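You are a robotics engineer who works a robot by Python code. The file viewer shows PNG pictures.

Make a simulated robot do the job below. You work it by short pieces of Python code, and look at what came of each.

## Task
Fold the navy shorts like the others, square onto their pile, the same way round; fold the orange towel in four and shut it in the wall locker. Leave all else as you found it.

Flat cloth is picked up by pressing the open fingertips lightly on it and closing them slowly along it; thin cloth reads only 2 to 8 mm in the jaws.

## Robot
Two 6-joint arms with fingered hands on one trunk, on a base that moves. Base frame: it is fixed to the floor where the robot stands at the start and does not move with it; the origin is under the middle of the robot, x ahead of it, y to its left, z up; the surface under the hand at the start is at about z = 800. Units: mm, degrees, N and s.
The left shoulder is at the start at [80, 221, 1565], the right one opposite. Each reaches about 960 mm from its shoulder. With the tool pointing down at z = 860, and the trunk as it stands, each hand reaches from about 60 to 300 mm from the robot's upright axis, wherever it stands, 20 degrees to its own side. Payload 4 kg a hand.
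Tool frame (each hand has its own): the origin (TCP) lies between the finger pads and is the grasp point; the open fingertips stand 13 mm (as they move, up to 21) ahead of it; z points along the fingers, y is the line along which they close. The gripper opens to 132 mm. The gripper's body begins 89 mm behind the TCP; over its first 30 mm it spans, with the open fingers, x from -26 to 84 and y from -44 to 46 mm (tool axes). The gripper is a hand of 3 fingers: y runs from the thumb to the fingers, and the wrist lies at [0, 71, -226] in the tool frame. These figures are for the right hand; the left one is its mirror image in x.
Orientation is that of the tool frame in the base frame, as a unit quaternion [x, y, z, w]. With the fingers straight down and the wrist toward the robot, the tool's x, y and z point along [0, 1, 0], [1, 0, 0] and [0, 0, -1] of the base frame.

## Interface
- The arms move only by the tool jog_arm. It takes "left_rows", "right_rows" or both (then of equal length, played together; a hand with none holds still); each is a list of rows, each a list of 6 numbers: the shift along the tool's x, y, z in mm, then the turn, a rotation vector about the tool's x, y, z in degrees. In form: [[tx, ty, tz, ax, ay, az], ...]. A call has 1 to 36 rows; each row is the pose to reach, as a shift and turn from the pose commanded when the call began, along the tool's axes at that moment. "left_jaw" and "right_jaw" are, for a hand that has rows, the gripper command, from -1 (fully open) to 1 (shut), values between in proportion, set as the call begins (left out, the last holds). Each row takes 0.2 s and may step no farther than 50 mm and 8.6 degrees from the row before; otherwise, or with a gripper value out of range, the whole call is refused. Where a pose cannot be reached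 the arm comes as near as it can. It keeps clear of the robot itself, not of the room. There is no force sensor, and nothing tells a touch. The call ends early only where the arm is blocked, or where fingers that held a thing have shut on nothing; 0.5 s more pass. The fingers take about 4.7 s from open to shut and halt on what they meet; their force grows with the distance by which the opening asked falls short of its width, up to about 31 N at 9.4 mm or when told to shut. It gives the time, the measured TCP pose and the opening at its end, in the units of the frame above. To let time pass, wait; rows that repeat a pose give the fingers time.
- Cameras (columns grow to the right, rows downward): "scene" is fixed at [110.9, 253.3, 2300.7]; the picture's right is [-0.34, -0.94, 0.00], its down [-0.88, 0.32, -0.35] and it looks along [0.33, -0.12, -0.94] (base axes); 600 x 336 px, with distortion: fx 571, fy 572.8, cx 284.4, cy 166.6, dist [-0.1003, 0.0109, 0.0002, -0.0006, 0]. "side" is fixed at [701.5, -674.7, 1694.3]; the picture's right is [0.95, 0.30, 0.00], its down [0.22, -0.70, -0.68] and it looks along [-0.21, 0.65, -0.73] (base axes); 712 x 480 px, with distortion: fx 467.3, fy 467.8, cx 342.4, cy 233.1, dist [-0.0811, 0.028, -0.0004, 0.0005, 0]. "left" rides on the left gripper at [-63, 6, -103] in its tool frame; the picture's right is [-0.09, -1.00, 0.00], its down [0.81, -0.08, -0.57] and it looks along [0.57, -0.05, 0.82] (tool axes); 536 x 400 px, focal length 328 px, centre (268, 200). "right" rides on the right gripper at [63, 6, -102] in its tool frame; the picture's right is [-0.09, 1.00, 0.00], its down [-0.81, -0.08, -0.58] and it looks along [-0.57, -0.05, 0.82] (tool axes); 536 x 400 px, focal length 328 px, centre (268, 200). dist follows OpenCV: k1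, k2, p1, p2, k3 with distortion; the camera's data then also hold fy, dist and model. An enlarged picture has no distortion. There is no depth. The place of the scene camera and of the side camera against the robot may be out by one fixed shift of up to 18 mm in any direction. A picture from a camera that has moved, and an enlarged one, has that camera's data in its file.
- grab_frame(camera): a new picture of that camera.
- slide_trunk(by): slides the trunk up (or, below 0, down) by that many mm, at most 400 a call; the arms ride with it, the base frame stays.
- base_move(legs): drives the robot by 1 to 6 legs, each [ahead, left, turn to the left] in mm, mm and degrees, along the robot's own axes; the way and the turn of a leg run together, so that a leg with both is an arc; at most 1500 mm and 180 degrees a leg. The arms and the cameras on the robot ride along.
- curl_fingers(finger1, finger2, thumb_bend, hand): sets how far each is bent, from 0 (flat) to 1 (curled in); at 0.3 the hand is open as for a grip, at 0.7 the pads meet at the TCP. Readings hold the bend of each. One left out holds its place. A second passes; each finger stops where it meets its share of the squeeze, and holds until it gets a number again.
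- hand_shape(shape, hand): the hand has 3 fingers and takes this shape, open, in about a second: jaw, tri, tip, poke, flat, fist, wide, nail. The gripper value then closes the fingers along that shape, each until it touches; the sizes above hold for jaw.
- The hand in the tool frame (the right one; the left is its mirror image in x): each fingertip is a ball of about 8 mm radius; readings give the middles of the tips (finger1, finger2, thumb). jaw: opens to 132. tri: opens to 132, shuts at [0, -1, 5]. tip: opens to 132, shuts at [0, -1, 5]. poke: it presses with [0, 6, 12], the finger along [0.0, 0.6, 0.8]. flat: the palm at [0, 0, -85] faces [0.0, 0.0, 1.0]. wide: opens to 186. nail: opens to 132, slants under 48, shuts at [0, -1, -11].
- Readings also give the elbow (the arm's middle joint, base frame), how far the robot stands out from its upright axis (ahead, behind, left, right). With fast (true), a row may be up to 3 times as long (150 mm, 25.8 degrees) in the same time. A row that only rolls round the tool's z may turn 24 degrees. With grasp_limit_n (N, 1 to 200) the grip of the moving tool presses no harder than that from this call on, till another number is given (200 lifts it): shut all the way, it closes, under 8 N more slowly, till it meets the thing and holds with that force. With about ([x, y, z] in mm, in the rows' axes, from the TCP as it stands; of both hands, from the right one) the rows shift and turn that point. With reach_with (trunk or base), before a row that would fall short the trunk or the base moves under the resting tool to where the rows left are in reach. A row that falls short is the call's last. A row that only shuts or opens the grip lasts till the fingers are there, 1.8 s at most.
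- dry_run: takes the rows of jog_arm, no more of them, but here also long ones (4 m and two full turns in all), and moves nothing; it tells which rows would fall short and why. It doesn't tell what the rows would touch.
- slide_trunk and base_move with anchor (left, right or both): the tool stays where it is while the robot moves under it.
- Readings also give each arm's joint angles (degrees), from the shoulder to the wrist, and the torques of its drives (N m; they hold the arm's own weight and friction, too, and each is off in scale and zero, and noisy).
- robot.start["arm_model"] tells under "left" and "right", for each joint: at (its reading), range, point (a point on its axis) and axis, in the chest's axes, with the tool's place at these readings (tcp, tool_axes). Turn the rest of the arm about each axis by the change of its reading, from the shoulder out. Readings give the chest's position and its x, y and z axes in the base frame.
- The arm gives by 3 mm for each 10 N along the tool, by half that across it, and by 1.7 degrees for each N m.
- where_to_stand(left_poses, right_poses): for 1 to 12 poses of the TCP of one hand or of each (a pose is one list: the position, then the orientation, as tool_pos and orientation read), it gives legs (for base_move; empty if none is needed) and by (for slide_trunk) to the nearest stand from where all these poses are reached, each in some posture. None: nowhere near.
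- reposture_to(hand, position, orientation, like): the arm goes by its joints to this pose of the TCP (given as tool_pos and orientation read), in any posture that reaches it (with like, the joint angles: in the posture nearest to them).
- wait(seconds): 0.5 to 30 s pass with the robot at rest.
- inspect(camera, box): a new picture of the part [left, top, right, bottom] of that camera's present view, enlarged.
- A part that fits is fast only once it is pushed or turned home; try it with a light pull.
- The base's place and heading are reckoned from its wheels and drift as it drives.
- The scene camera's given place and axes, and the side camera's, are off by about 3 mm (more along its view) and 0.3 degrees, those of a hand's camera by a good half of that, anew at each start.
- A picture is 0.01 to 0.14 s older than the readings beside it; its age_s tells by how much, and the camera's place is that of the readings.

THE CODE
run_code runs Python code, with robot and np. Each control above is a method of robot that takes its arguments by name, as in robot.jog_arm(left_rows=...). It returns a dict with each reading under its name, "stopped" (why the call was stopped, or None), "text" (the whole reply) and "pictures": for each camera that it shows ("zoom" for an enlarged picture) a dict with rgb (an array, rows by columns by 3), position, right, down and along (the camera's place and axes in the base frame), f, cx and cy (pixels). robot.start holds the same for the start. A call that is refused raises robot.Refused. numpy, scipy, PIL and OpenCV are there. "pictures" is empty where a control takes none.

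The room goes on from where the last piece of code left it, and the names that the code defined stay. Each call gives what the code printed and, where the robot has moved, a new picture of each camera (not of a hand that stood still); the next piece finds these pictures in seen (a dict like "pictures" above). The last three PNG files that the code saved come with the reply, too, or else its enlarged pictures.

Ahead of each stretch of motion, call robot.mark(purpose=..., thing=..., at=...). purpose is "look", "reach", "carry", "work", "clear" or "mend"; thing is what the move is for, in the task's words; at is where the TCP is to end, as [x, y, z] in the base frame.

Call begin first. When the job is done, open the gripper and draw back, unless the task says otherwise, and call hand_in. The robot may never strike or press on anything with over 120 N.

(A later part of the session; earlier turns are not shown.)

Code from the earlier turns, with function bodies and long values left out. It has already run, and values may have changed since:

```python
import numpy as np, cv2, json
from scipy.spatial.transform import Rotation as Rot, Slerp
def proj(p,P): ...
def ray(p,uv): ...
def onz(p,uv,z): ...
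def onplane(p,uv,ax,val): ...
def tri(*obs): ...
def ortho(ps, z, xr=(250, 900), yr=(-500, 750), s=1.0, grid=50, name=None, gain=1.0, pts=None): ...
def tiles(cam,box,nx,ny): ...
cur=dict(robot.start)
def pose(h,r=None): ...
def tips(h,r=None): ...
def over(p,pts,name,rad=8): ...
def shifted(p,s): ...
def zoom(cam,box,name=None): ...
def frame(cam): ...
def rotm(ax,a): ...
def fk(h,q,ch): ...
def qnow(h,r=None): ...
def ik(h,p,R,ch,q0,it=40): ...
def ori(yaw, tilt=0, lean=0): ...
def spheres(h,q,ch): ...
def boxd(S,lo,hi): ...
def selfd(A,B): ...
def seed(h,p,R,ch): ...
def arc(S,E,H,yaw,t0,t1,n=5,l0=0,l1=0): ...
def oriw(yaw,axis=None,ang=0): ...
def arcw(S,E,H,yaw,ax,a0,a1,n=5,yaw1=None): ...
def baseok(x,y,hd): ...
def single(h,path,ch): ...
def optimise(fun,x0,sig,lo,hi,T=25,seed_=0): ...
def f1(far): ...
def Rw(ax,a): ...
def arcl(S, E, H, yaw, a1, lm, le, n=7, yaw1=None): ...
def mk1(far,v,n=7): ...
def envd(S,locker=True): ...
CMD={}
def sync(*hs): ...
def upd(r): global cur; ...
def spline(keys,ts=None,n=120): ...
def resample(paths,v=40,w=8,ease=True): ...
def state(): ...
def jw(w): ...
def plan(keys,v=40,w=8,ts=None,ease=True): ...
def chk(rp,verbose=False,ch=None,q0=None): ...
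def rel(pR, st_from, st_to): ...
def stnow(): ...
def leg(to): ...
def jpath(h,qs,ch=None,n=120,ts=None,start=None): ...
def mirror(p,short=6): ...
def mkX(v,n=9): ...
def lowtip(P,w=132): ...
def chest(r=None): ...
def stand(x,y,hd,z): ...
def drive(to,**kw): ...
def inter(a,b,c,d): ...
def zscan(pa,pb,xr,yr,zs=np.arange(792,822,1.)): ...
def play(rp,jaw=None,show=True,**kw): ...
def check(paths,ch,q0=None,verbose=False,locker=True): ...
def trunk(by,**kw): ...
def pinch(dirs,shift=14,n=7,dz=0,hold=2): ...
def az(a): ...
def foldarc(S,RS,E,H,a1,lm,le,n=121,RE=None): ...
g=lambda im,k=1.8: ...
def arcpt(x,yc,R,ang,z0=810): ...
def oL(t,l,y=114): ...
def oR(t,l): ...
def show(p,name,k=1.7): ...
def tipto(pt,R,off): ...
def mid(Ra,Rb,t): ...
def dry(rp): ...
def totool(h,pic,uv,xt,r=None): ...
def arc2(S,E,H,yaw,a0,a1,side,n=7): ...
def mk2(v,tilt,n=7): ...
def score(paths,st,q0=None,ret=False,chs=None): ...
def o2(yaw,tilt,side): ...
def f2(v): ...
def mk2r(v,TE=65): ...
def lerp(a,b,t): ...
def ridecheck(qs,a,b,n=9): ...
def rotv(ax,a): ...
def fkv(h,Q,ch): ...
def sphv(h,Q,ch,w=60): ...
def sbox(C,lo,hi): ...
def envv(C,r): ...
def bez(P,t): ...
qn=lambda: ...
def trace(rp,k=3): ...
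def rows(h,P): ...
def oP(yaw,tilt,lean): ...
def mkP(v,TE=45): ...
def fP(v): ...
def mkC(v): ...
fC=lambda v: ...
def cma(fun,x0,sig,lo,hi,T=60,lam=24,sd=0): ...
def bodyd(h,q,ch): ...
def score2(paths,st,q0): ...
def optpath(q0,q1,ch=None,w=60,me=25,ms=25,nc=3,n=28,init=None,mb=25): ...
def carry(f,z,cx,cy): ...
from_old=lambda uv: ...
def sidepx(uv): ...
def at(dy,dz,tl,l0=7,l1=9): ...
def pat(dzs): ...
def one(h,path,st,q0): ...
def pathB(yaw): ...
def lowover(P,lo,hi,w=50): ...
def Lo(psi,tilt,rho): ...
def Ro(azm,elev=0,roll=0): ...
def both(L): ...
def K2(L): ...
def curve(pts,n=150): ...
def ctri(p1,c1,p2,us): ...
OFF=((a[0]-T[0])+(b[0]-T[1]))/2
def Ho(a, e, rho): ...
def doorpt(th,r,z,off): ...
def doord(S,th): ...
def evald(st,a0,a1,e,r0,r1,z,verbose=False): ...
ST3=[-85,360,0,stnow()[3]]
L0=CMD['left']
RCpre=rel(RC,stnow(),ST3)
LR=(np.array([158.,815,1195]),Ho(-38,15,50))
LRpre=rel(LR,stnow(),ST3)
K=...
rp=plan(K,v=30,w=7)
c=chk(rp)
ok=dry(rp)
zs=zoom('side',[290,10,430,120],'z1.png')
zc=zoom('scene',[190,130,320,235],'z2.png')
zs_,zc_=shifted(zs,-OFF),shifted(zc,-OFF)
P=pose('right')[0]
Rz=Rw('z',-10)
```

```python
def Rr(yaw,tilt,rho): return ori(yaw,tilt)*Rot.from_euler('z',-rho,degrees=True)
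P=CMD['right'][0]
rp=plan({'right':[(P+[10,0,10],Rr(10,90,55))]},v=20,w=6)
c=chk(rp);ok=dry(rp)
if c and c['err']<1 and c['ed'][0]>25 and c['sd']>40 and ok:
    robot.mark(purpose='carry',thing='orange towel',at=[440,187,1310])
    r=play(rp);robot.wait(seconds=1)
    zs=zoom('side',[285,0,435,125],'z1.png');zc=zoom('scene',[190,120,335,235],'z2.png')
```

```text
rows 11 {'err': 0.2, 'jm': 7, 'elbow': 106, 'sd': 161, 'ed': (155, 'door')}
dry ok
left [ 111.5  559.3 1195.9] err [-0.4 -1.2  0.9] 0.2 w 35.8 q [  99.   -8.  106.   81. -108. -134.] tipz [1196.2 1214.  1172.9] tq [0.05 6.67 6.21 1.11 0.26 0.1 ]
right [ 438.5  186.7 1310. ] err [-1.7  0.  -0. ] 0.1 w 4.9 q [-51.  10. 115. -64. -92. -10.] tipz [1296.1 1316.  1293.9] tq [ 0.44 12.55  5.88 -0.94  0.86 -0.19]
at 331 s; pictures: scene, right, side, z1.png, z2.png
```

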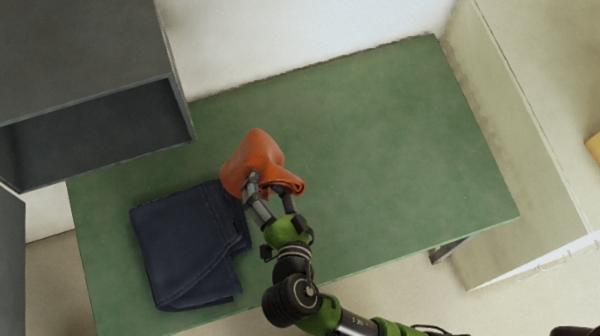

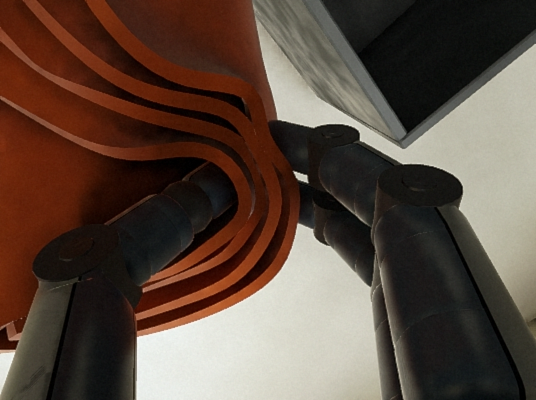

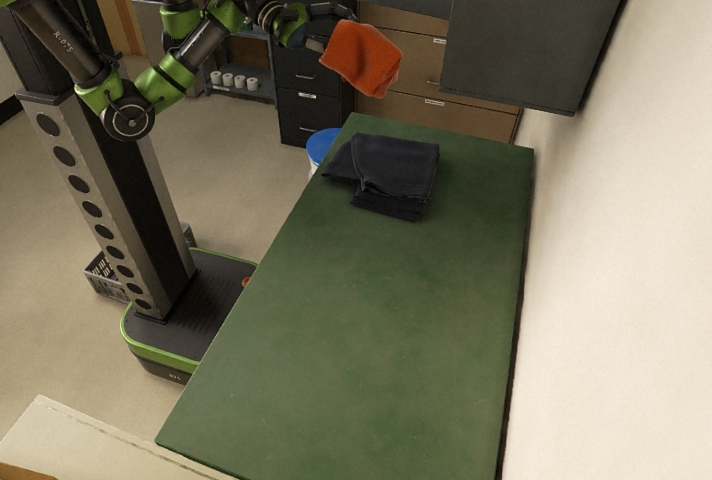

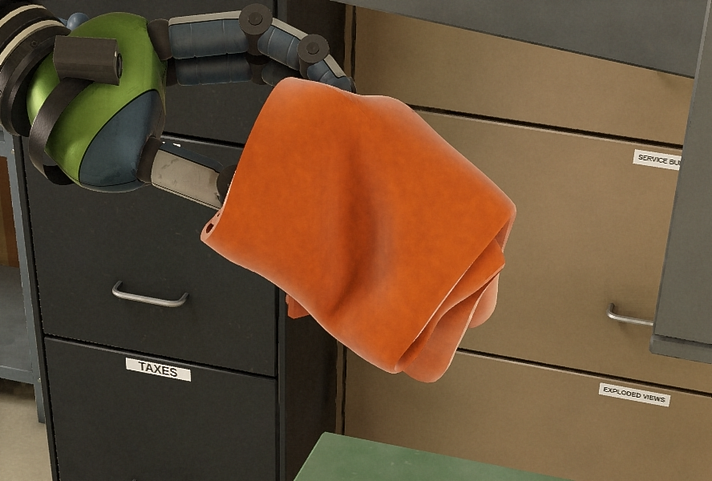

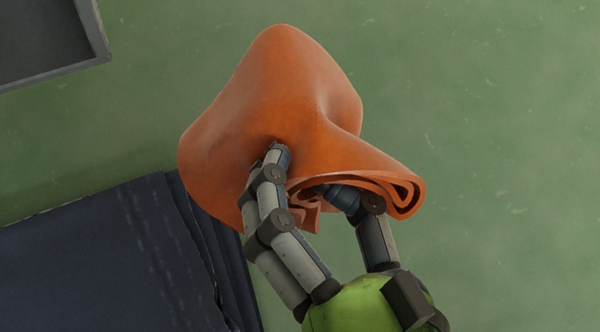

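```python
zs_,zc_=shifted(zs,-OFF),shifted(zc,-OFF);P=pose('right')[0]
for n,a,b in [('ridge end',(515,210),(280,25)),('right near',(203,238),(423,195)),('right far',(395,372),(361,112)),('left near bottom',(293,317),(315,232)),('left far?',(430,381),(180,160)),('left far2?',(480,325),(180,160))]:
    t=tri((zs_,a),(zc_,b));print(n,t,Rz.apply(t[0]-P).round())
for u in [(395,372),(430,381),(480,325),(503,265)]:
    print(u,[(Rz.apply(onplane(zs_,u,1,y)-P).round().tolist(),proj(zc_,onplane(zs_,u,1,y)).round().tolist()) for y in (130,160,190,220,250)])
```

```text
ridge end (array([ 540.1,  154.7, 1286.9]), [1.7, 1.7]) [ 94. -49. -23.]
right near (array([ 396. ,  103.5, 1275.8]), [1.3, 1.3]) [-56. -75. -34.]
right far (array([ 491.7,  115.2, 1210.4]), [2.5, 2.5]) [  40.  -80. -100.]
left near bottom (array([ 419.9,  173. , 1199.8]), [0.2, 0.2]) [ -21.  -10. -110.]
left far? (array([ 503.6,  237.8, 1145.4]), [18.6, 18.6]) [  73.   39. -165.]
left far2? (array([ 511.9,  245.1, 1172.2]), [0.0, 0.0]) [  82.   45. -138.]
(395, 372) [([41.0, -65.0, -107.0], [340.0, 121.0]), ([39.0, -34.0, -126.0], [304.0, 152.0]), ([37.0, -3.0, -144.0], [269.0, 183.0]), ([35.0, 28.0, -162.0], [234.0, 213.0]), ([33.0, 58.0, -180.0], [200.0, 242.0])]
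(430, 381) [([60.0, -68.0, -109.0], [331.0, 98.0]), ([59.0, -38.0, -128.0], [295.0, 129.0]), ([58.0, -7.0, -146.0], [260.0, 158.0]), ([56.0, 24.0, -164.0], [225.0, 188.0]), ([55.0, 55.0, -182.0], [192.0, 216.0])]
(480, 325) [([84.0, -72.0, -73.0], [318.0, 49.0]), ([84.0, -42.0, -90.0], [281.0, 79.0]), ([83.0, -11.0, -107.0], [245.0, 108.0]), ([83.0, 19.0, -124.0], [209.0, 136.0]), ([82.0, 50.0, -141.0], [174.0, 164.0])]
(503, 265) [([93.0, -74.0, -39.0], [313.0, 18.0]), ([93.0, -43.0, -55.0], [275.0, 47.0]), ([93.0, -13.0, -70.0], [237.0, 76.0]), ([93.0, 17.0, -86.0], [200.0, 105.0]), ([92.0, 48.0, -102.0], [164.0, 133.0])]
at 331 s; pictures: none, as the robot has not moved
```

```python
K={'right':[((400,120,1200),Rr(35,86,32)),((320,20,1060),Rr(72,80,10)),((256,-30,962),Rr(98.5,76,0))]}
rp=plan(K,v=28,w=6.5)
c=chk(rp,True);ok=dry(rp)
print([round(bodyd('right',Q['right'],chest())) for Q in c['Q']])
if c and c['err']<1 and c['ed'][0]>25 and c['sd']>40 and ok:
    robot.mark(purpose='mend',thing='orange towel',at=[256,-30,962])
    r=play(rp);robot.wait(seconds=1)
    zs=zoom('side',[170,140,330,290],'z1.png');zc=zoom('scene',[290,210,450,330],'z2.png')
```

```text
0 l [ 112.  561. 1195.] [  99.   -7.  106.   81. -108. -133.] 0.0 155 door | 0 r [ 438.  182. 1301.] [-50.   9. 117. -60. -90. -10.] 0.0 213 locker | self 167
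1 l [ 112.  561. 1195.] [  99.   -7.  106.   81. -108. -133.] 0.0 155 door | 1 r [ 432.  170. 1280.] [-47.   4. 121. -52. -85. -10.] 0.0 223 locker | self 180
2 l [ 112.  561. 1195.] [  99.   -7.  106.   81. -108. -133.] 0.0 155 door | 2 r [ 424.  157. 1259.] [-43.  -1. 124. -44. -80. -10.] 0.0 236 locker | self 197
3 l [ 112.  561. 1195.] [  99.   -7.  106.   81. -108. -133.] 0.0 155 door | 3 r [ 416.  144. 1237.] [-39.  -6. 126. -35. -73. -12.] 0.0 251 locker | self 219
4 l [ 112.  561. 1195.] [  99.   -7.  106.   81. -108. -133.] 0.0 155 door | 4 r [ 407.  130. 1215.] [-33. -10. 127. -25. -67. -16.] 0.0 266 locker | self 241
5 l [ 112.  561. 1195.] [  99.   -7.  106.   81. -108. -133.] 0.0 155 door | 5 r [ 397.  116. 1194.] [-27. -14. 127. -13. -62. -24.] 0.1 281 locker | self 262
6 l [ 112.  561. 1195.] [  99.   -7.  106.   81. -108. -133.] 0.0 155 door | 6 r [ 387.  101. 1173.] [-20. -16. 126.  -0. -60. -36.] 0.1 298 locker | self 278
7 l [ 112.  561. 1195.] [  99.   -7.  106.   81. -108. -133.] 0.0 155 door | 7 r [ 376.   86. 1153.] [-13. -17. 125.  12. -61. -48.] 0.1 315 locker | self 289
8 l [ 112.  561. 1195.] [  99.   -7.  106.   81. -108. -133.] 0.0 155 door | 8 r [ 364.   71. 1132.] [ -6. -18. 123.  22. -64. -59.] 0.1 300 table | self 287
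9 l [ 112.  561. 1195.] [  99.   -7.  106.   81. -108. -133.] 0.0 155 door | 9 r [ 352.   56. 1112.] [  0. -17. 120.  30. -69. -69.] 0.1 281 table | self 278
10 l [ 112.  561. 1195.] [  99.   -7.  106.   81. -108. -133.] 0.0 155 door | 10 r [ 340.   41. 1092.] [  6. -16. 116.  35. -75. -78.] 0.0 263 table | self 270
11 l [ 112.  561. 1195.] [  99.   -7.  106.   81. -108. -133.] 0.0 155 door | 11 r [ 327.   27. 1072.] [ 10. -14. 111.  38. -81. -85.] 0.0 244 table | self 266
12 l [ 112.  561. 1195.] [  99.   -7.  106.   81. -108. -133.] 0.0 155 door | 12 r [ 314.   15. 1051.] [ 14. -12. 107.  40. -87. -92.] 0.0 224 table | self 264
13 l [ 112.  561. 1195.] [  99.   -7.  106.   81. -108. -133.] 0.0 155 door | 13 r [ 301.    3. 1030.] [ 16. -10. 102.  39. -91. -98.] 0.0 205 table | self 266
14 l [ 112.  561. 1195.] [  99.   -7.  106.   81. -108. -133.] 0.0 155 door | 14 r [ 288.   -9. 1008.] [  18.   -8.   97.   38.  -95. -104.] 0.0 186 table | self 268
15 l [ 112.  561. 1195.] [  99.   -7.  106.   81. -108. -133.] 0.0 155 door | 15 r [273. -20. 987.] [  19.   -6.   92.   36.  -97. -110.] 0.0 166 table | self 272
16 l [ 112.  561. 1195.] [  99.   -7.  106.   81. -108. -133.] 0.0 155 door | 16 r [261. -28. 969.] [  20.   -4.   87.   33.  -99. -115.] 0.0 150 table | self 277
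17 l [ 112.  561. 1195.] [  99.   -7.  106.   81. -108. -133.] 0.0 155 door | 17 r [256. -30. 962.] [  19.   -3.   85.   32. -100. -117.] 0.0 143 table | self 279
rows 18 {'err': 0.1, 'jm': 7, 'elbow': 85, 'sd': 167, 'ed': (143, 'table')}
dry ok
[145, 135, 125, 116, 108, 99, 89, 78, 69, 64, 64, 70, 81, 94, 106, 118, 130, 136]
left [ 111.4  558.5 1196.2] err [-0.5 -2.   1.2] 0.1 w 35.8 q [  99.   -8.  106.   81. -108. -134.] tipz [1196.4 1214.2 1173.3] tq [0.02 7.3  6.63 0.95 0.31 0.19]
right [254.6 -30.8 962.2] err [-1.4 -0.8  0.2] 0.3 w 4.9 q [  20.   -3.   85.   32.  -99. -117.] tipz [959.5 961.7 941.6] tq [ 0.81  8.66  5.41  0.72 -0.5  -0.24]
at 337 s; pictures: scene, right, side, z1.png, z2.png
```

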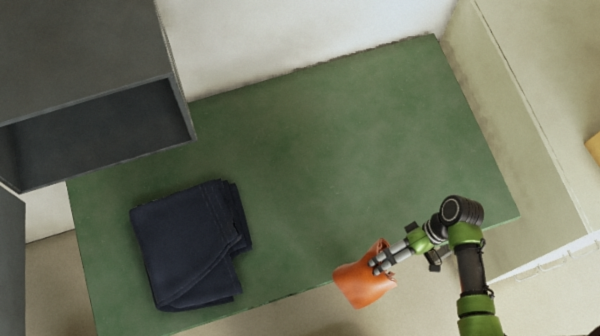

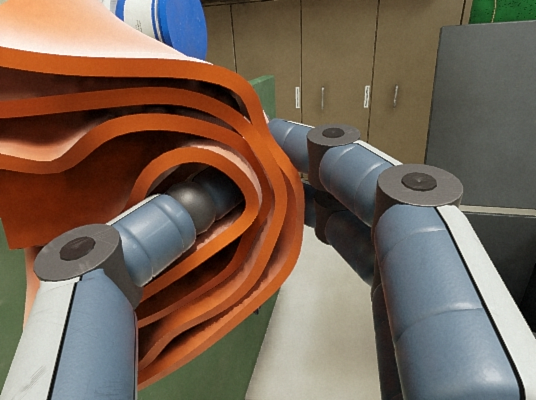

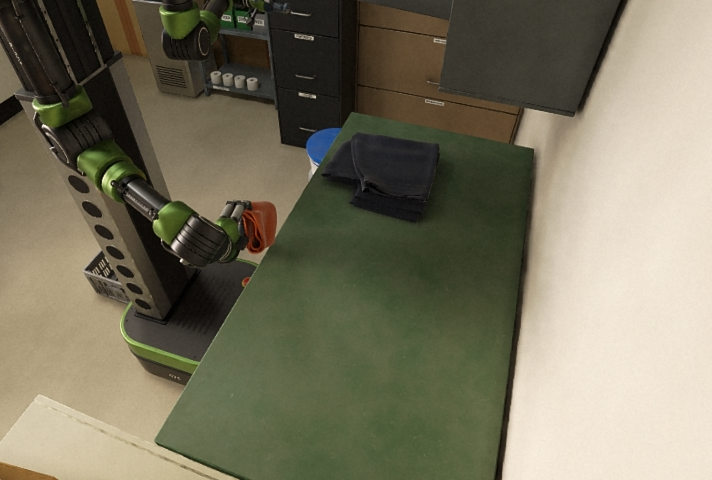

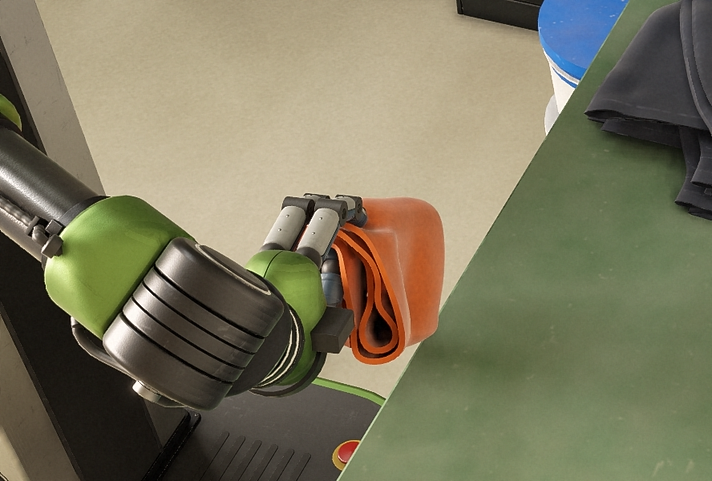

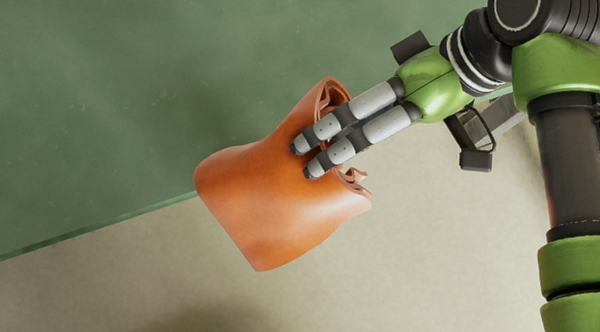

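```python
zs_,zc_=shifted(zs,-OFF),shifted(zc,-OFF);P=pose('right')[0]
print('right near',tri((zs_,(378,362)),(zc_,(330,77))))
print('ridge end',tri((zs_,(425,202)),(zc_,(195,178))))
for u in [(436,328),(415,343)]:print(u,[(onplane(zs_,u,1,y).round().tolist(),proj(zc_,onplane(zs_,u,1,y)).round().tolist()) for y in (-40,-15,10,35)])
for n,u in [('left far',(258,270)),('left near top',(372,207)),('left near in',(366,174))]:print(n,[onz(zc_,u,z).round().tolist() for z in (830,860,890)])
```

```text
right near (array([310.3, -89.9, 908.2]), [9.3, 9.3])
ridge end (array([271.5,  63.8, 910.1]), [2.5, 2.5])
(436, 328) [([321.0, -40.0, 891.0], [281.0, 95.0]), ([306.0, -15.0, 860.0], [258.0, 125.0]), ([292.0, 10.0, 828.0], [235.0, 155.0]), ([277.0, 35.0, 797.0], [213.0, 184.0])]
(415, 343) [([301.0, -40.0, 868.0], [286.0, 120.0]), ([286.0, -15.0, 836.0], [263.0, 150.0]), ([271.0, 10.0, 803.0], [241.0, 180.0]), ([255.0, 35.0, 771.0], [219.0, 209.0])]
left far [[185.0, 30.0, 830.0], [184.0, 35.0, 860.0], [182.0, 39.0, 890.0]]
left near top [[203.0, -92.0, 830.0], [201.0, -85.0, 860.0], [199.0, -78.0, 890.0]]
left near in [[233.0, -99.0, 830.0], [230.0, -92.0, 860.0], [228.0, -85.0, 890.0]]
at 337 s; pictures: none, as the robot has not moved
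```

```python
K={'right':[((277,-30,941),Rr(98.5,76,0)),((268,-38,921),Rr(98.5,76,0)),((244,-56,895),Rr(98.5,73,0)),((227,-76,866),Rr(98.5,68,0)),((223,-88,840),Rr(98.5,63,0))]}
rp=plan(K,v=13,w=5)
c=chk(rp);ok=dry(rp)
if c and c['err']<1 and c['ed'][0]>25 and c['sd']>40 and ok:
    robot.mark(purpose='mend',thing='orange towel',at=[223,-88,840])
    r=play(rp)
    zs=zoom('side',[170,190,330,330],'z1.png');zc=zoom('scene',[310,210,470,330],'z2.png')
```

```text
rows 14 {'err': 0.3, 'jm': 7, 'elbow': 70, 'sd': 282, 'ed': (55, 'table')}
dry ok
left [ 111.5  558.4 1196.2] err [-0.4 -2.1  1.2] 0.1 w 35.8 q [  99.   -8.  106.   81. -108. -134.] tipz [1196.4 1214.2 1173.3] tq [0.36 7.35 6.21 1.1  0.44 0.16]
right [222.8 -88.8 840.1] err [-0.2 -0.8  0.1] 0.3 w 4.9 q [  26.   -2.   70.   19.  -82. -129.] tipz [835.8 837.2 819.8] tq [ 0.37  8.19  4.98  0.26 -0.33 -0.18]
at 340 s; pictures: scene, right, side, z1.png, z2.png
```

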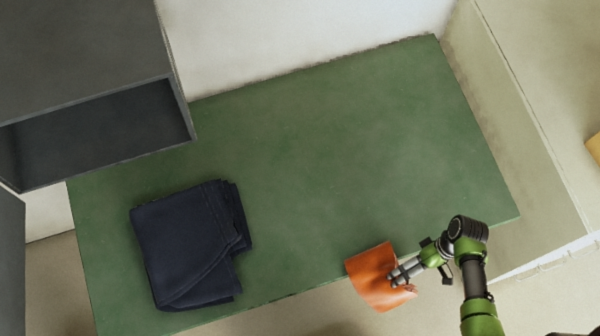

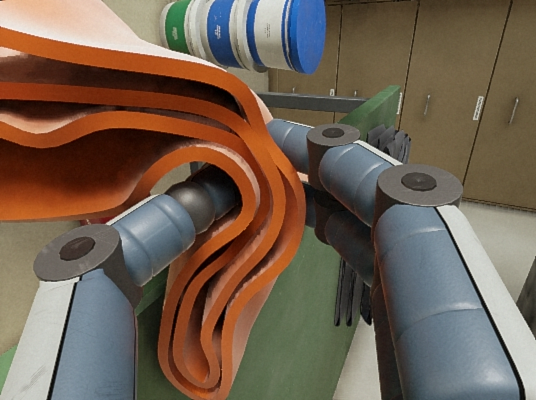

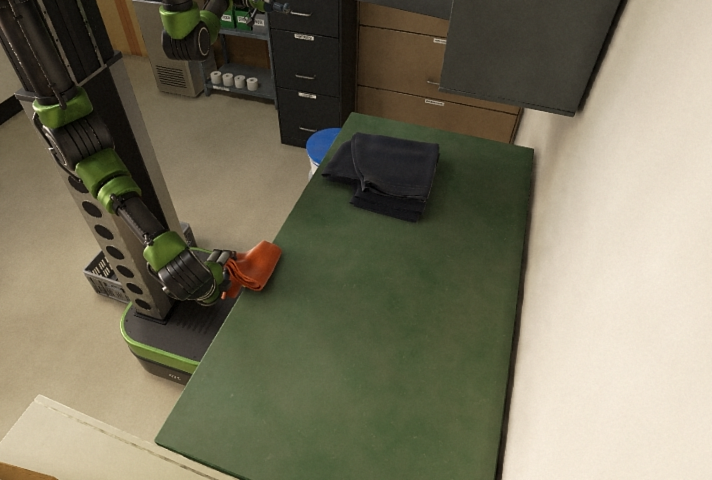

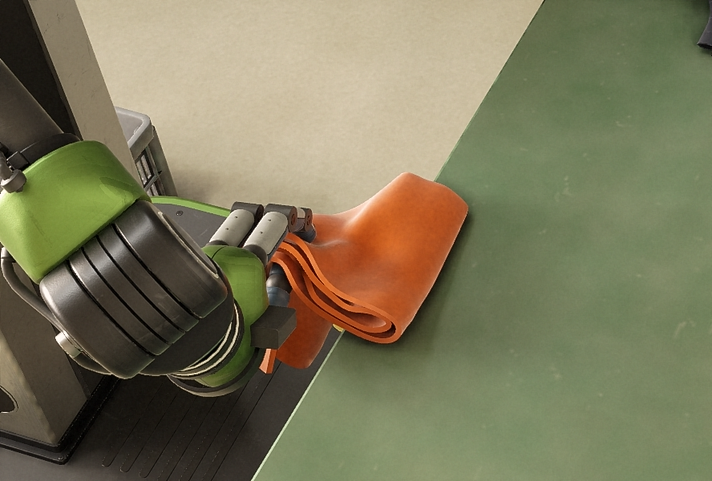

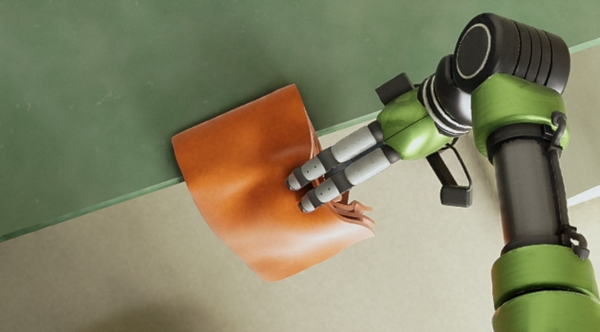

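```python
K={'right':[((275,-100,839),Rr(96,60,0)),((330,-118,837),Rr(93,58,0))]}
rp=plan(K,v=14,w=5)
c=chk(rp);ok=dry(rp)
if c and c['err']<1 and c['ed'][0]>25 and c['sd']>40 and ok:
    robot.mark(purpose='mend',thing='orange towel',at=[330,-118,837])
    r=play(rp)
    zs=zoom('side',[190,200,350,340],'z1.png');zc=zoom('scene',[320,190,480,310],'z2.png')
    ortho([shifted(zc,-OFF)],815,(180,480),(-220,80),s=2.5,grid=20,name='o.png')
```

```text
rows 10 {'err': 0.2, 'jm': 7, 'elbow': 54, 'sd': 286, 'ed': (50, 'table')}
dry ok
left [ 111.5  558.2 1196.3] err [-0.4 -2.3  1.3] 0.1 w 35.8 q [  99.   -8.  106.   81. -108. -134.] tipz [1196.5 1214.3 1173.4] tq [-0.31  7.22  6.4   1.09  0.24  0.16]
right [ 329.4 -118.1  837.1] err [-0.6 -0.1  0.1] 0.4 w 4.9 q [  22.   12.   54.   17.  -75. -121.] tipz [832.1 833.5 817.1] tq [ 0.35 12.36  4.71  0.39 -0.07 -0.13]
at 344 s; pictures: scene, right, side, z1.png, z2.png, o.png
```

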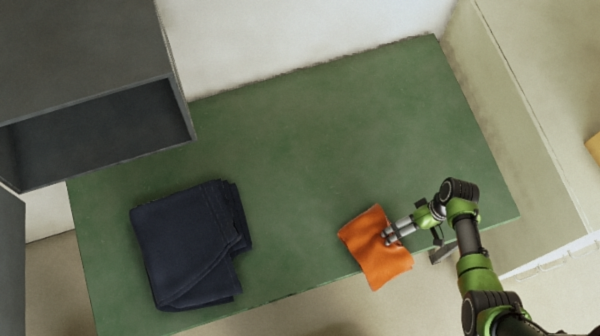

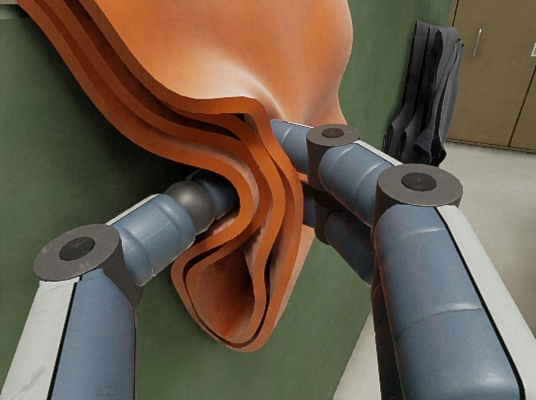

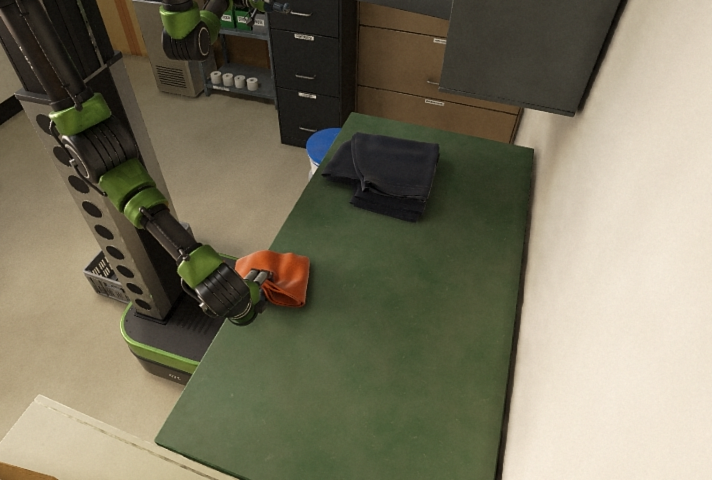

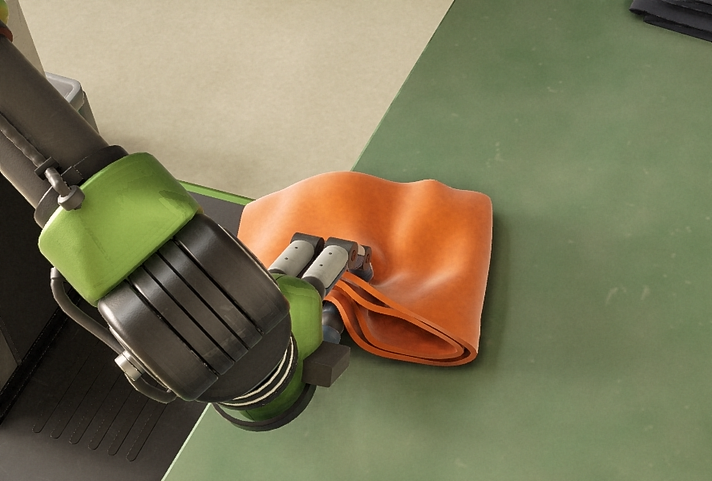

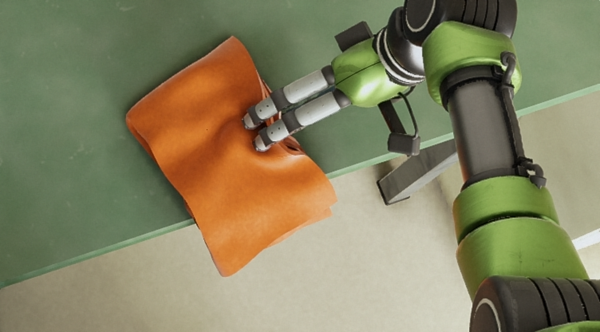

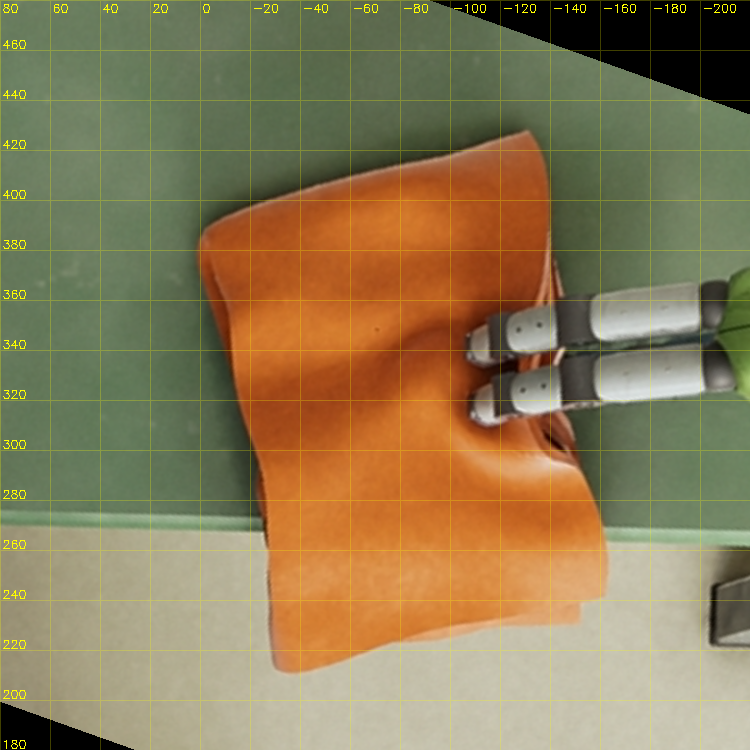

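```python
R=CMD['right'][1];p=np.array([343.,-120,837])
robot.mark(purpose='mend',thing='orange towel',at=[343,-120,837])
r=play(plan({'right':[(p,R)]},v=6,w=5),show=False)
robot.mark(purpose='clear',thing='orange towel',at=[345,-168,850])
r=play({'right':[(p+[0,0,dz],R) for dz in (0,1,2,3,4,5,5)]},jaw={'right':jw(34)})
if cur['right_gripper_width']<28:upd(robot.wait(seconds=0.8));print(cur['right_gripper_width'])
rp=plan({'right':[(p+[1,-25,5],R),(p+[2,-48,12],R)]},v=9,w=5)
if cur['right_gripper_width']>=28 and dry(rp):
    r=play(rp)
    zs=zoom('side',[190,200,350,340],'z1.png');zc=zoom('scene',[320,190,480,310],'z2.png')
    ortho([shifted(zc,-OFF)],812,(180,480),(-220,80),s=2.5,grid=20,name='o.png')
```

```text
left [ 111.5  558.2 1196.3] err [-0.4 -2.3  1.3] 0.1 w 35.8 q [  99.   -8.  106.   81. -108. -134.] tipz [1196.5 1214.3 1173.4] tq [0.03 7.23 6.42 1.12 0.31 0.24]
right [ 343.  -119.8  841.9] err [ 0.   0.2 -0.1] 0.3 w 34.7 q [  22.   14.   53.   17.  -75. -120.] tipz [852.2 852.6 809.7] tq [ 0.25 12.97  5.27  0.36 -0.3  -0.19]
dry ok
left [ 111.8  558.4 1195.9] err [-0.1 -2.1  0.9] 0.1 w 35.8 q [  99.   -7.  106.   81. -108. -134.] tipz [1196.1 1213.9 1173. ] tq [-0.7   7.19  6.3   1.14  0.41  0.22]
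right [ 344.6 -168.3  849. ] err [-0.4 -0.3  0. ] 0.3 w 34.6 q [  28.   18.   49.   16.  -76. -126.] tipz [859.3 859.7 816.8] tq [ 1.   14.55  4.69  0.27 -0.34 -0.27]
at 349 s; pictures: scene, right, side, z1.png, z2.png, o.png
```

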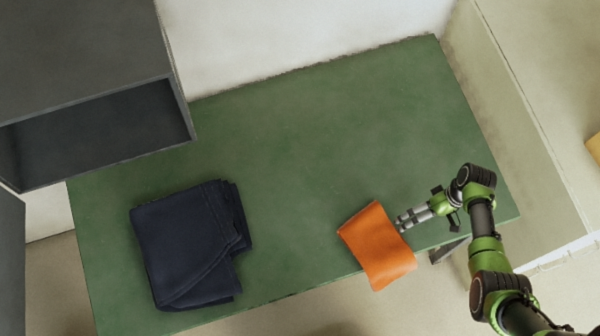

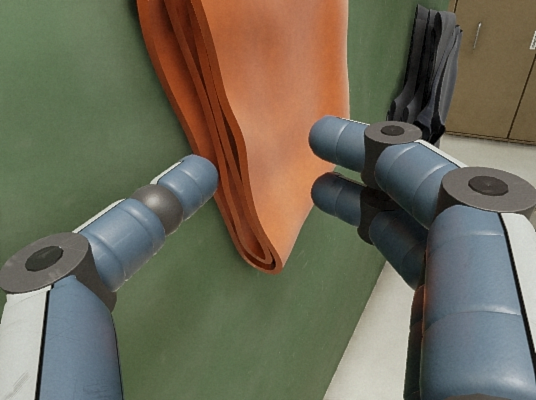

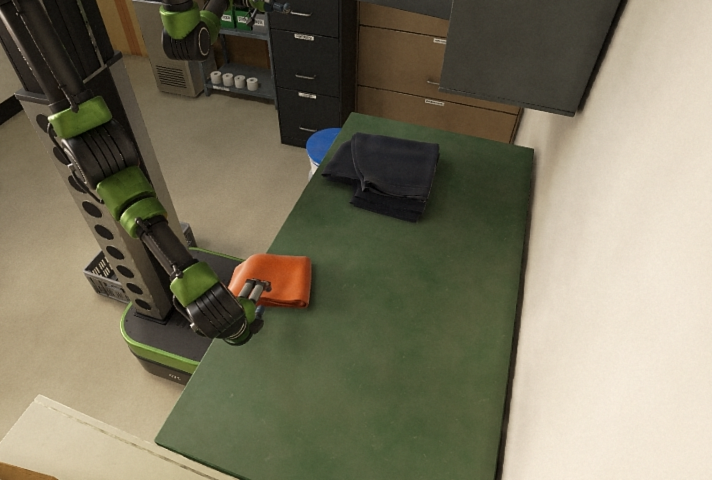

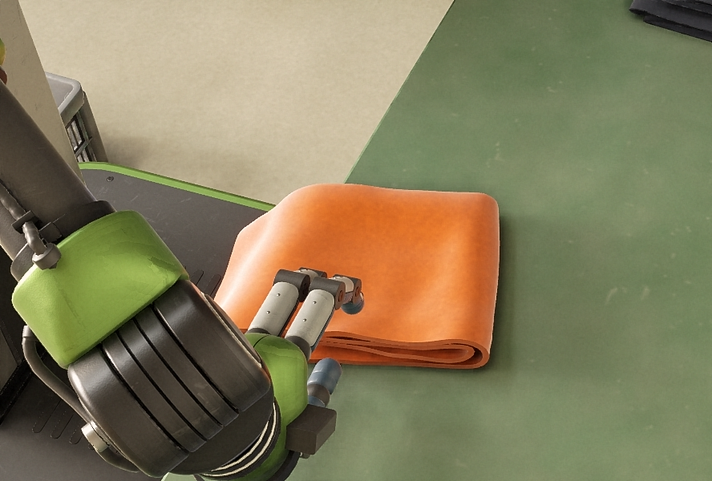

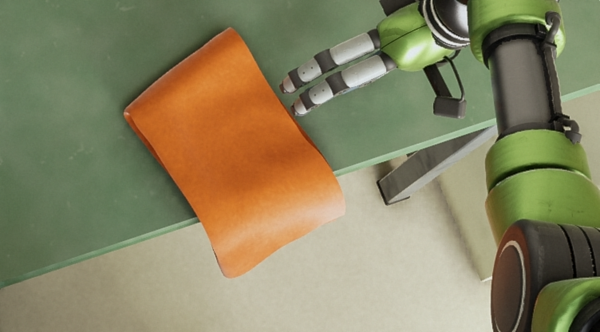

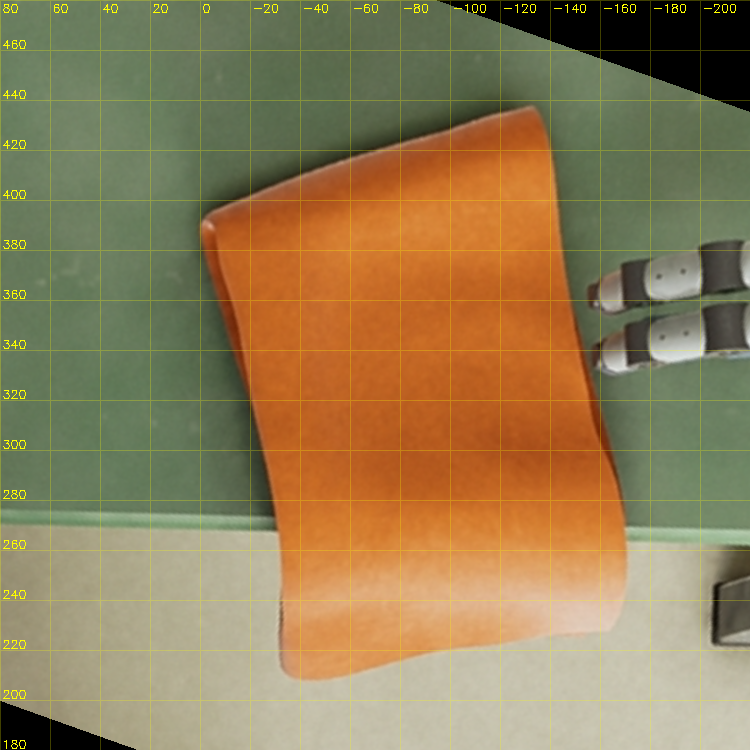

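```python
import time
ps=frame('side'); pc=frame('scene'); pr=frame('right')
show(ps,'a_side.png',1.5); show(pc,'a_scene.png',1.7); show(pr,'a_right.png',1.7)
state()
```

```text
left [ 111.8  558.4 1195.9] err [-0.1 -2.1  0.9] 0.1 w 35.8 q [  99.   -7.  106.   81. -108. -134.] tipz [1196.1 1213.9 1173. ] tq [-0.7   7.19  6.3   1.14  0.41  0.22]
right [ 344.6 -168.3  849. ] err [-0.4 -0.3  0. ] 0.3 w 34.6 q [  28.   18.   49.   16.  -76. -126.] tipz [859.3 859.7 816.8] tq [ 1.   14.55  4.69  0.27 -0.34 -0.27]
at 349 s; pictures: a_side.png, a_scene.png, a_right.png
```

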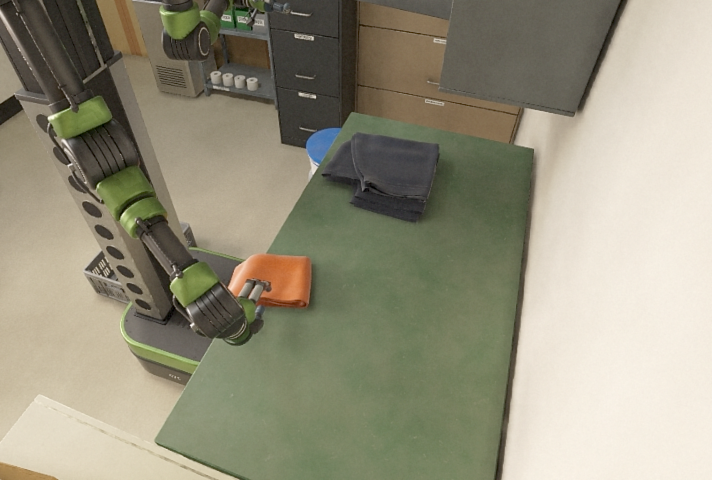

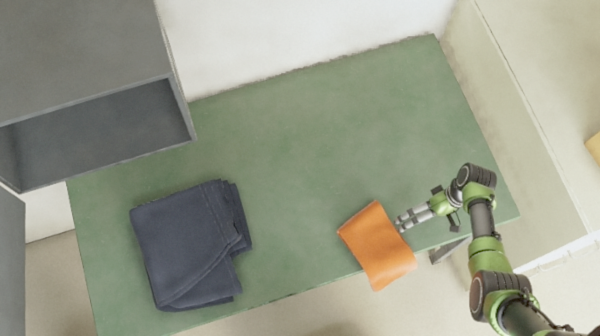

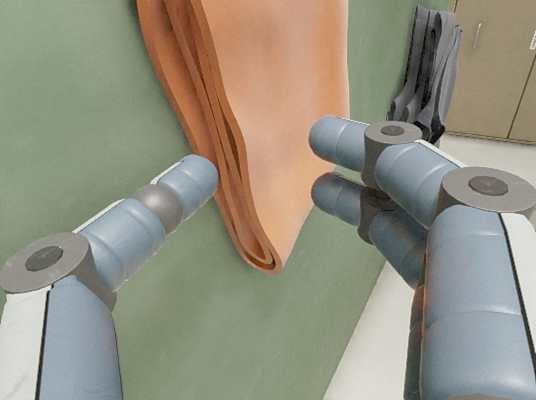

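```python
zc=zoom('scene',[320,185,440,305],'z_scene.png')
zs=zoom('side',[205,230,335,330],'z_side.png')
print(zc['rgb'].shape,zs['rgb'].shape)
```

```text
(332, 600, 3) (481, 712, 3)
at 349 s; pictures: z_scene.png, z_side.png
```

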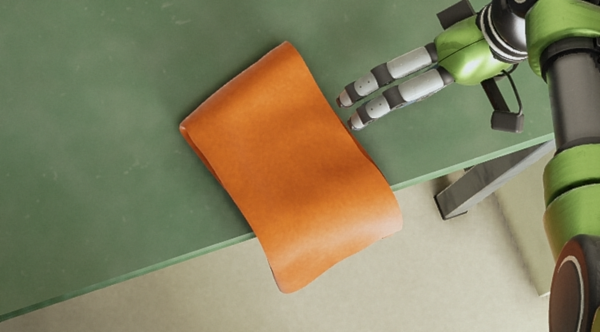

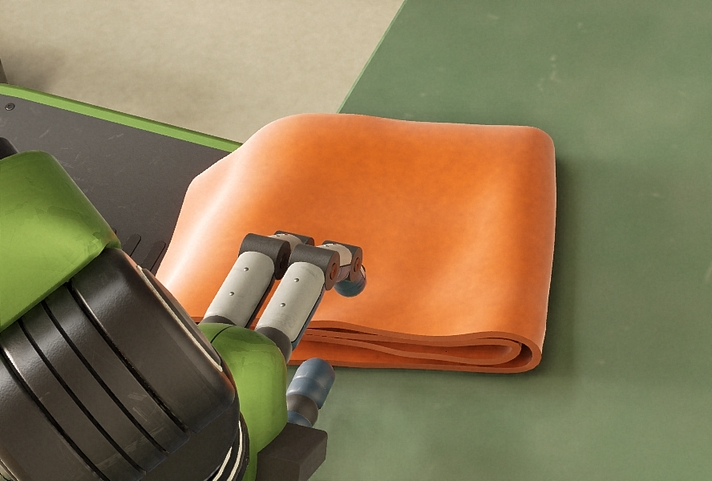

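```python
zc0=shifted(zc,-OFF); zs0=shifted(zs,-OFF)
for uv in [(180,127),(289,41)]: print('far',onz(zc0,uv,820).round())
for uv in [(255,232),(392,186),(0,316),(545,134)]: print('edge',onz(zc0,uv,801).round())
for z in (790,770,750,730):
    print(z,[onz(zc0,uv,z).round().tolist() for uv in [(283,292),(340,258),(402,229)]], onz(zs0,(190,186),z).round())
print(tri((zc0,(283,292)),(zs0,(190,186))))
ch=chest();q0=qnow('right');print(ch[0])
for yaw in (-5,0,5,12):
  for tilt in (55,65,75,85,95):
    o=[]
    for tx,tz in [(175,725),(215,722),(252,725),(250,790)]:
        R=Rr(yaw,tilt,0); p=np.array([tx,-98,tz])-R.apply([0,-65,4])
        q,er=ik('right',p,R,ch,np.array([0,-20,60,0,-20,0.]))
        o.append((q.round().astype(int).tolist(),round(er),round(bodyd('right',q,ch))))
    print(yaw,tilt,o)
```

```text
far [390.  -0. 820.]
far [ 434. -134.  820.]
edge [273. -34. 801.]
edge [ 270. -176.  801.]
edge [281. 222. 801.]
edge [ 267. -338.  801.]
790 [[213.0, -39.0, 790.0], [224.0, -103.0, 790.0], [230.0, -171.0, 790.0]] [216. -70. 790.]
770 [[214.0, -43.0, 770.0], [226.0, -108.0, 770.0], [231.0, -176.0, 770.0]] [206. -57. 770.]
750 [[216.0, -47.0, 750.0], [228.0, -113.0, 750.0], [233.0, -182.0, 750.0]] [196. -44. 750.]
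730 [[218.0, -51.0, 730.0], [229.0, -117.0, 730.0], [235.0, -188.0, 730.0]] [185. -30. 730.]
(array([208.9, -48.6, 763.4]), [7.5, 7.5])
[-124.19981314  105.40800022 1542.59551988]
-5 55 [([-13, -28, 83, -7, -41, 22], 0, 72), ([-9, -23, 80, -5, -43, 18], 0, 64), ([-8, -18, 78, -5, -45, 16], 0, 69), ([-8, -24, 94, -4, -55, 15], 0, 60)]
-5 65 [([-22, -30, 79, -24, -28, 46], 0, 97), ([-14, -25, 76, -17, -28, 33], 0, 74), ([-11, -21, 74, -13, -30, 26], 0, 69), ([-11, -28, 92, -10, -41, 23], 0, 67)]
-5 75 [([-41, -29, 71, -59, -29, 96], 0, 142), ([-23, -25, 68, -54, -19, 76], 0, 92), ([-16, -21, 67, -43, -17, 59], 0, 77), ([-16, -29, 87, -27, -27, 42], 0, 81)]
-5 85 [([-80, -25, 58, 116, 51, -45], 0, 193), ([-37, -22, 56, -94, -28, 127], 0, 115), ([-23, -19, 56, -102, -20, 123], 0, 90), ([-23, -29, 78, -68, -21, 87], 0, 98)]
-5 95 [([65, -21, 37, -72, 48, 19], 0, 41), ([-58, -13, 35, 80, 48, -26], 0, 126), ([-32, -11, 35, 54, 38, -24], 0, 106), ([-33, -25, 66, -103, -31, 129], 0, 113)]
0 55 [([-8, -28, 83, -3, -40, 10], 0, 60), ([-6, -23, 80, -2, -42, 8], 0, 57), ([-5, -19, 78, -2, -44, 6], 0, 65), ([-5, -24, 94, -1, -55, 6], 0, 54)]
0 65 [([-13, -30, 79, -13, -25, 23], 0, 74), ([-8, -25, 76, -8, -26, 14], 0, 60), ([-6, -21, 75, -5, -29, 10], 0, 60), ([-6, -28, 92, -4, -39, 9], 0, 55)]
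0 75 [([-24, -30, 71, -59, -16, 78], 0, 103), ([-12, -26, 69, -38, -11, 47], 0, 68), ([-8, -22, 68, -22, -12, 29], 0, 63), ([-8, -30, 87, -12, -23, 18], 0, 61)]
0 85 [([-71, -26, 58, 105, 44, -47], 0, 188), ([-19, -23, 56, 56, 17, -41], 0, 84), ([-11, -20, 56, 45, 11, -37], 0, 71), ([-11, -29, 79, -59, -9, 66], 0, 69)]
0 95 [([42, -20, 38, -54, 43, 17], 0, 26), ([-37, -15, 35, 50, 40, -19], 0, 108), ([-15, -12, 36, 24, 32, -11], 0, 94), ([-16, -26, 67, 44, 19, -33], 0, 77)]
5 55 [([-3, -28, 83, 1, -40, -2], 0, 48), ([-2, -23, 80, 1, -42, -3], 0, 51), ([-2, -19, 78, 1, -44, -4], 0, 61), ([-2, -24, 94, 1, -55, -3], 0, 48)]
5 65 [([-2, -31, 79, 3, -23, -5], 0, 46), ([-1, -26, 76, 3, -26, -6], 0, 45), ([-1, -21, 75, 4, -28, -7], 0, 52), ([-1, -28, 92, 3, -39, -6], 0, 42)]
5 75 [([0, -30, 71, 24, -6, -27], 0, 41), ([0, -26, 69, 19, -9, -23], 0, 42), ([0, -22, 68, 15, -11, -18], 0, 49), ([0, -30, 87, 8, -22, -11], 0, 39)]
5 85 [([19, -27, 58, -58, 20, 38], 0, -3), ([3, -23, 57, -27, 12, 21], 0, 41), ([2, -20, 56, -31, 9, 26], 0, 53), ([2, -30, 79, 47, -6, -52], 0, 35)]
5 95 [([-15, -19, 38, 13, 37, -5], 0, 77), ([11, -15, 35, -23, 36, 10], 0, 64), ([5, -12, 36, -15, 32, 7], 0, 82), ([5, -27, 67, -29, 16, 22], 0, 31)]
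12 55 [([3, -28, 83, 6, -41, -19], 0, 31), ([3, -23, 80, 6, -43, -18], 0, 42), ([2, -18, 78, 5, -45, -17], 0, 57), ([2, -24, 94, 4, -56, -16], 0, 40)]
12 65 [([11, -30, 79, 22, -27, -41], 0, 9), ([8, -25, 76, 17, -28, -33], 0, 27), ([6, -21, 74, 15, -30, -29], 0, 43), ([6, -28, 92, 11, -41, -25], 0, 26)]
12 75 [([30, -29, 71, 60, -26, -93], 0, -30), ([16, -25, 68, 54, -19, -76], 0, 12), ([11, -21, 67, 45, -18, -62], 0, 34), ([11, -29, 86, 29, -28, -46], 0, 11)]
12 85 [([70, -25, 58, 66, -50, -135], 0, 39), ([30, -22, 56, 94, -28, -127], 0, 14), ([18, -19, 56, 99, -21, -122], 0, 40), ([19, -29, 78, 68, -23, -89], 0, -6)]
12 95 [([-69, -21, 37, 69, 47, -19], 0, 161), ([51, -13, 35, -80, 48, 26], 0, 72), ([28, -11, 35, -57, 39, 25], 0, 84), ([29, -25, 66, 100, -33, -128], 0, -6)]
at 349 s; pictures: none, as the robot has not moved
```

```python
def toolcam(pic,pR):
    p,R=pR;q=dict(pic);Ri=R.inv()
    q['position']=Ri.apply(pic['position']-p)
    for k in('right','down','along'):q[k]=Ri.apply(pic[k])
    return q
tc=toolcam(pr,pose('right'))
print('w35 thumb',[onplane(tc,uv,0,x).round().tolist() for uv,x in [((198,177),0),((158,207),3),((45,262),12)]])
print('w35 finger',[onplane(tc,uv,0,x).round().tolist() for uv,x in [((330,138),12),((393,131),22),((488,185),24)]])
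show(robot.start['pictures']['right'],'a_start_right.png',1.3)
keys={'right':[((335,-163,900),Rr(76,59,0)),((290,-118,915),Rr(32,62,0)),((212,-101,892),Rr(5,66,0)),((200,-102,797),Rr(2,68,0))]}
rp=plan(keys,v=36,w=7.5)
r=chk(rp)
for i,(p,R) in enumerate(rp['right']):
    q=r['Q'][i]['right'];print(i,p.round(),(p+R.apply([0,-59,4])).round(),q.round(),round(bodyd('right',q,chest())))
dry(rp)
```

```text
w35 thumb [[0.0, -27.0, 6.0], [3.0, -36.0, -16.0], [12.0, -51.0, -48.0]]
w35 finger [[12.0, 23.0, 5.0], [22.0, 38.0, -15.0], [24.0, 46.0, -48.0]]
rows 16 {'err': 0.1, 'jm': 7, 'elbow': 57, 'sd': 240, 'ed': (81, 'table')}
0 [ 344. -168.  866.] [ 344. -195.  814.] [  28.   14.   57.   16.  -80. -121.] 246
1 [ 339. -165.  892.] [ 335. -192.  840.] [  29.    8.   70.   17.  -85. -114.] 208
2 [ 334. -162.  901.] [ 327. -188.  848.] [  31.    4.   76.   18.  -86. -107.] 180
3 [ 329. -156.  905.] [ 319. -181.  853.] [  31.   -1.   82.   19.  -85. -100.] 151
4 [ 322. -148.  909.] [ 309. -170.  856.] [ 31.  -5.  88.  20. -83. -93.] 120
5 [ 314. -139.  911.] [ 299. -159.  858.] [ 30. -10.  92.  21. -80. -86.] 88
6 [ 306. -130.  913.] [ 289. -148.  860.] [ 29. -15.  97.  21. -77. -78.] 57
7 [ 297. -122.  915.] [ 278. -137.  861.] [ 27. -20. 100.  20. -72. -69.] 29
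8 [ 288. -117.  915.] [ 267. -129.  861.] [ 25. -24. 103.  20. -67. -61.] 5
9 [ 273. -112.  913.] [ 251. -121.  859.] [ 21. -29. 105.  18. -61. -51.] -12
10 [ 251. -107.  909.] [ 229. -113.  854.] [ 17. -34. 106.  16. -53. -40.] -11
11 [ 223. -102.  900.] [ 202. -105.  845.] [  8. -38. 106.  10. -44. -22.] 11
12 [ 206. -101.  875.] [ 187. -102.  819.] [ -3. -39. 100.   0. -34.  -0.] 50
13 [ 202. -101.  840.] [ 183. -102.  784.] [ -4. -36.  91.  -2. -28.   3.] 54
14 [ 200. -102.  809.] [ 182. -102.  753.] [ -5. -33.  83.  -3. -23.   5.] 53
15 [ 200. -102.  797.] [ 182. -103.  741.] [ -5. -32.  80.  -4. -20.   7.] 54
right hand would fall short: row 10, 11, 12, 13, 14, 15, 16 (row 10: the arm would meet the robot's body; short by 15.0 mm and 7.0 degrees; another posture of the arm reaches the last pose; with reach_with the robot looks for a place from which the rows are in reach)
right fingertips at the last pose, as now bent (base frame): [[214.0, -90.0, 818.0], [214.0, -114.0, 818.0], [194.0, -102.0, 771.0]]
at 349 s; pictures: scene, side, a_start_right.png
```

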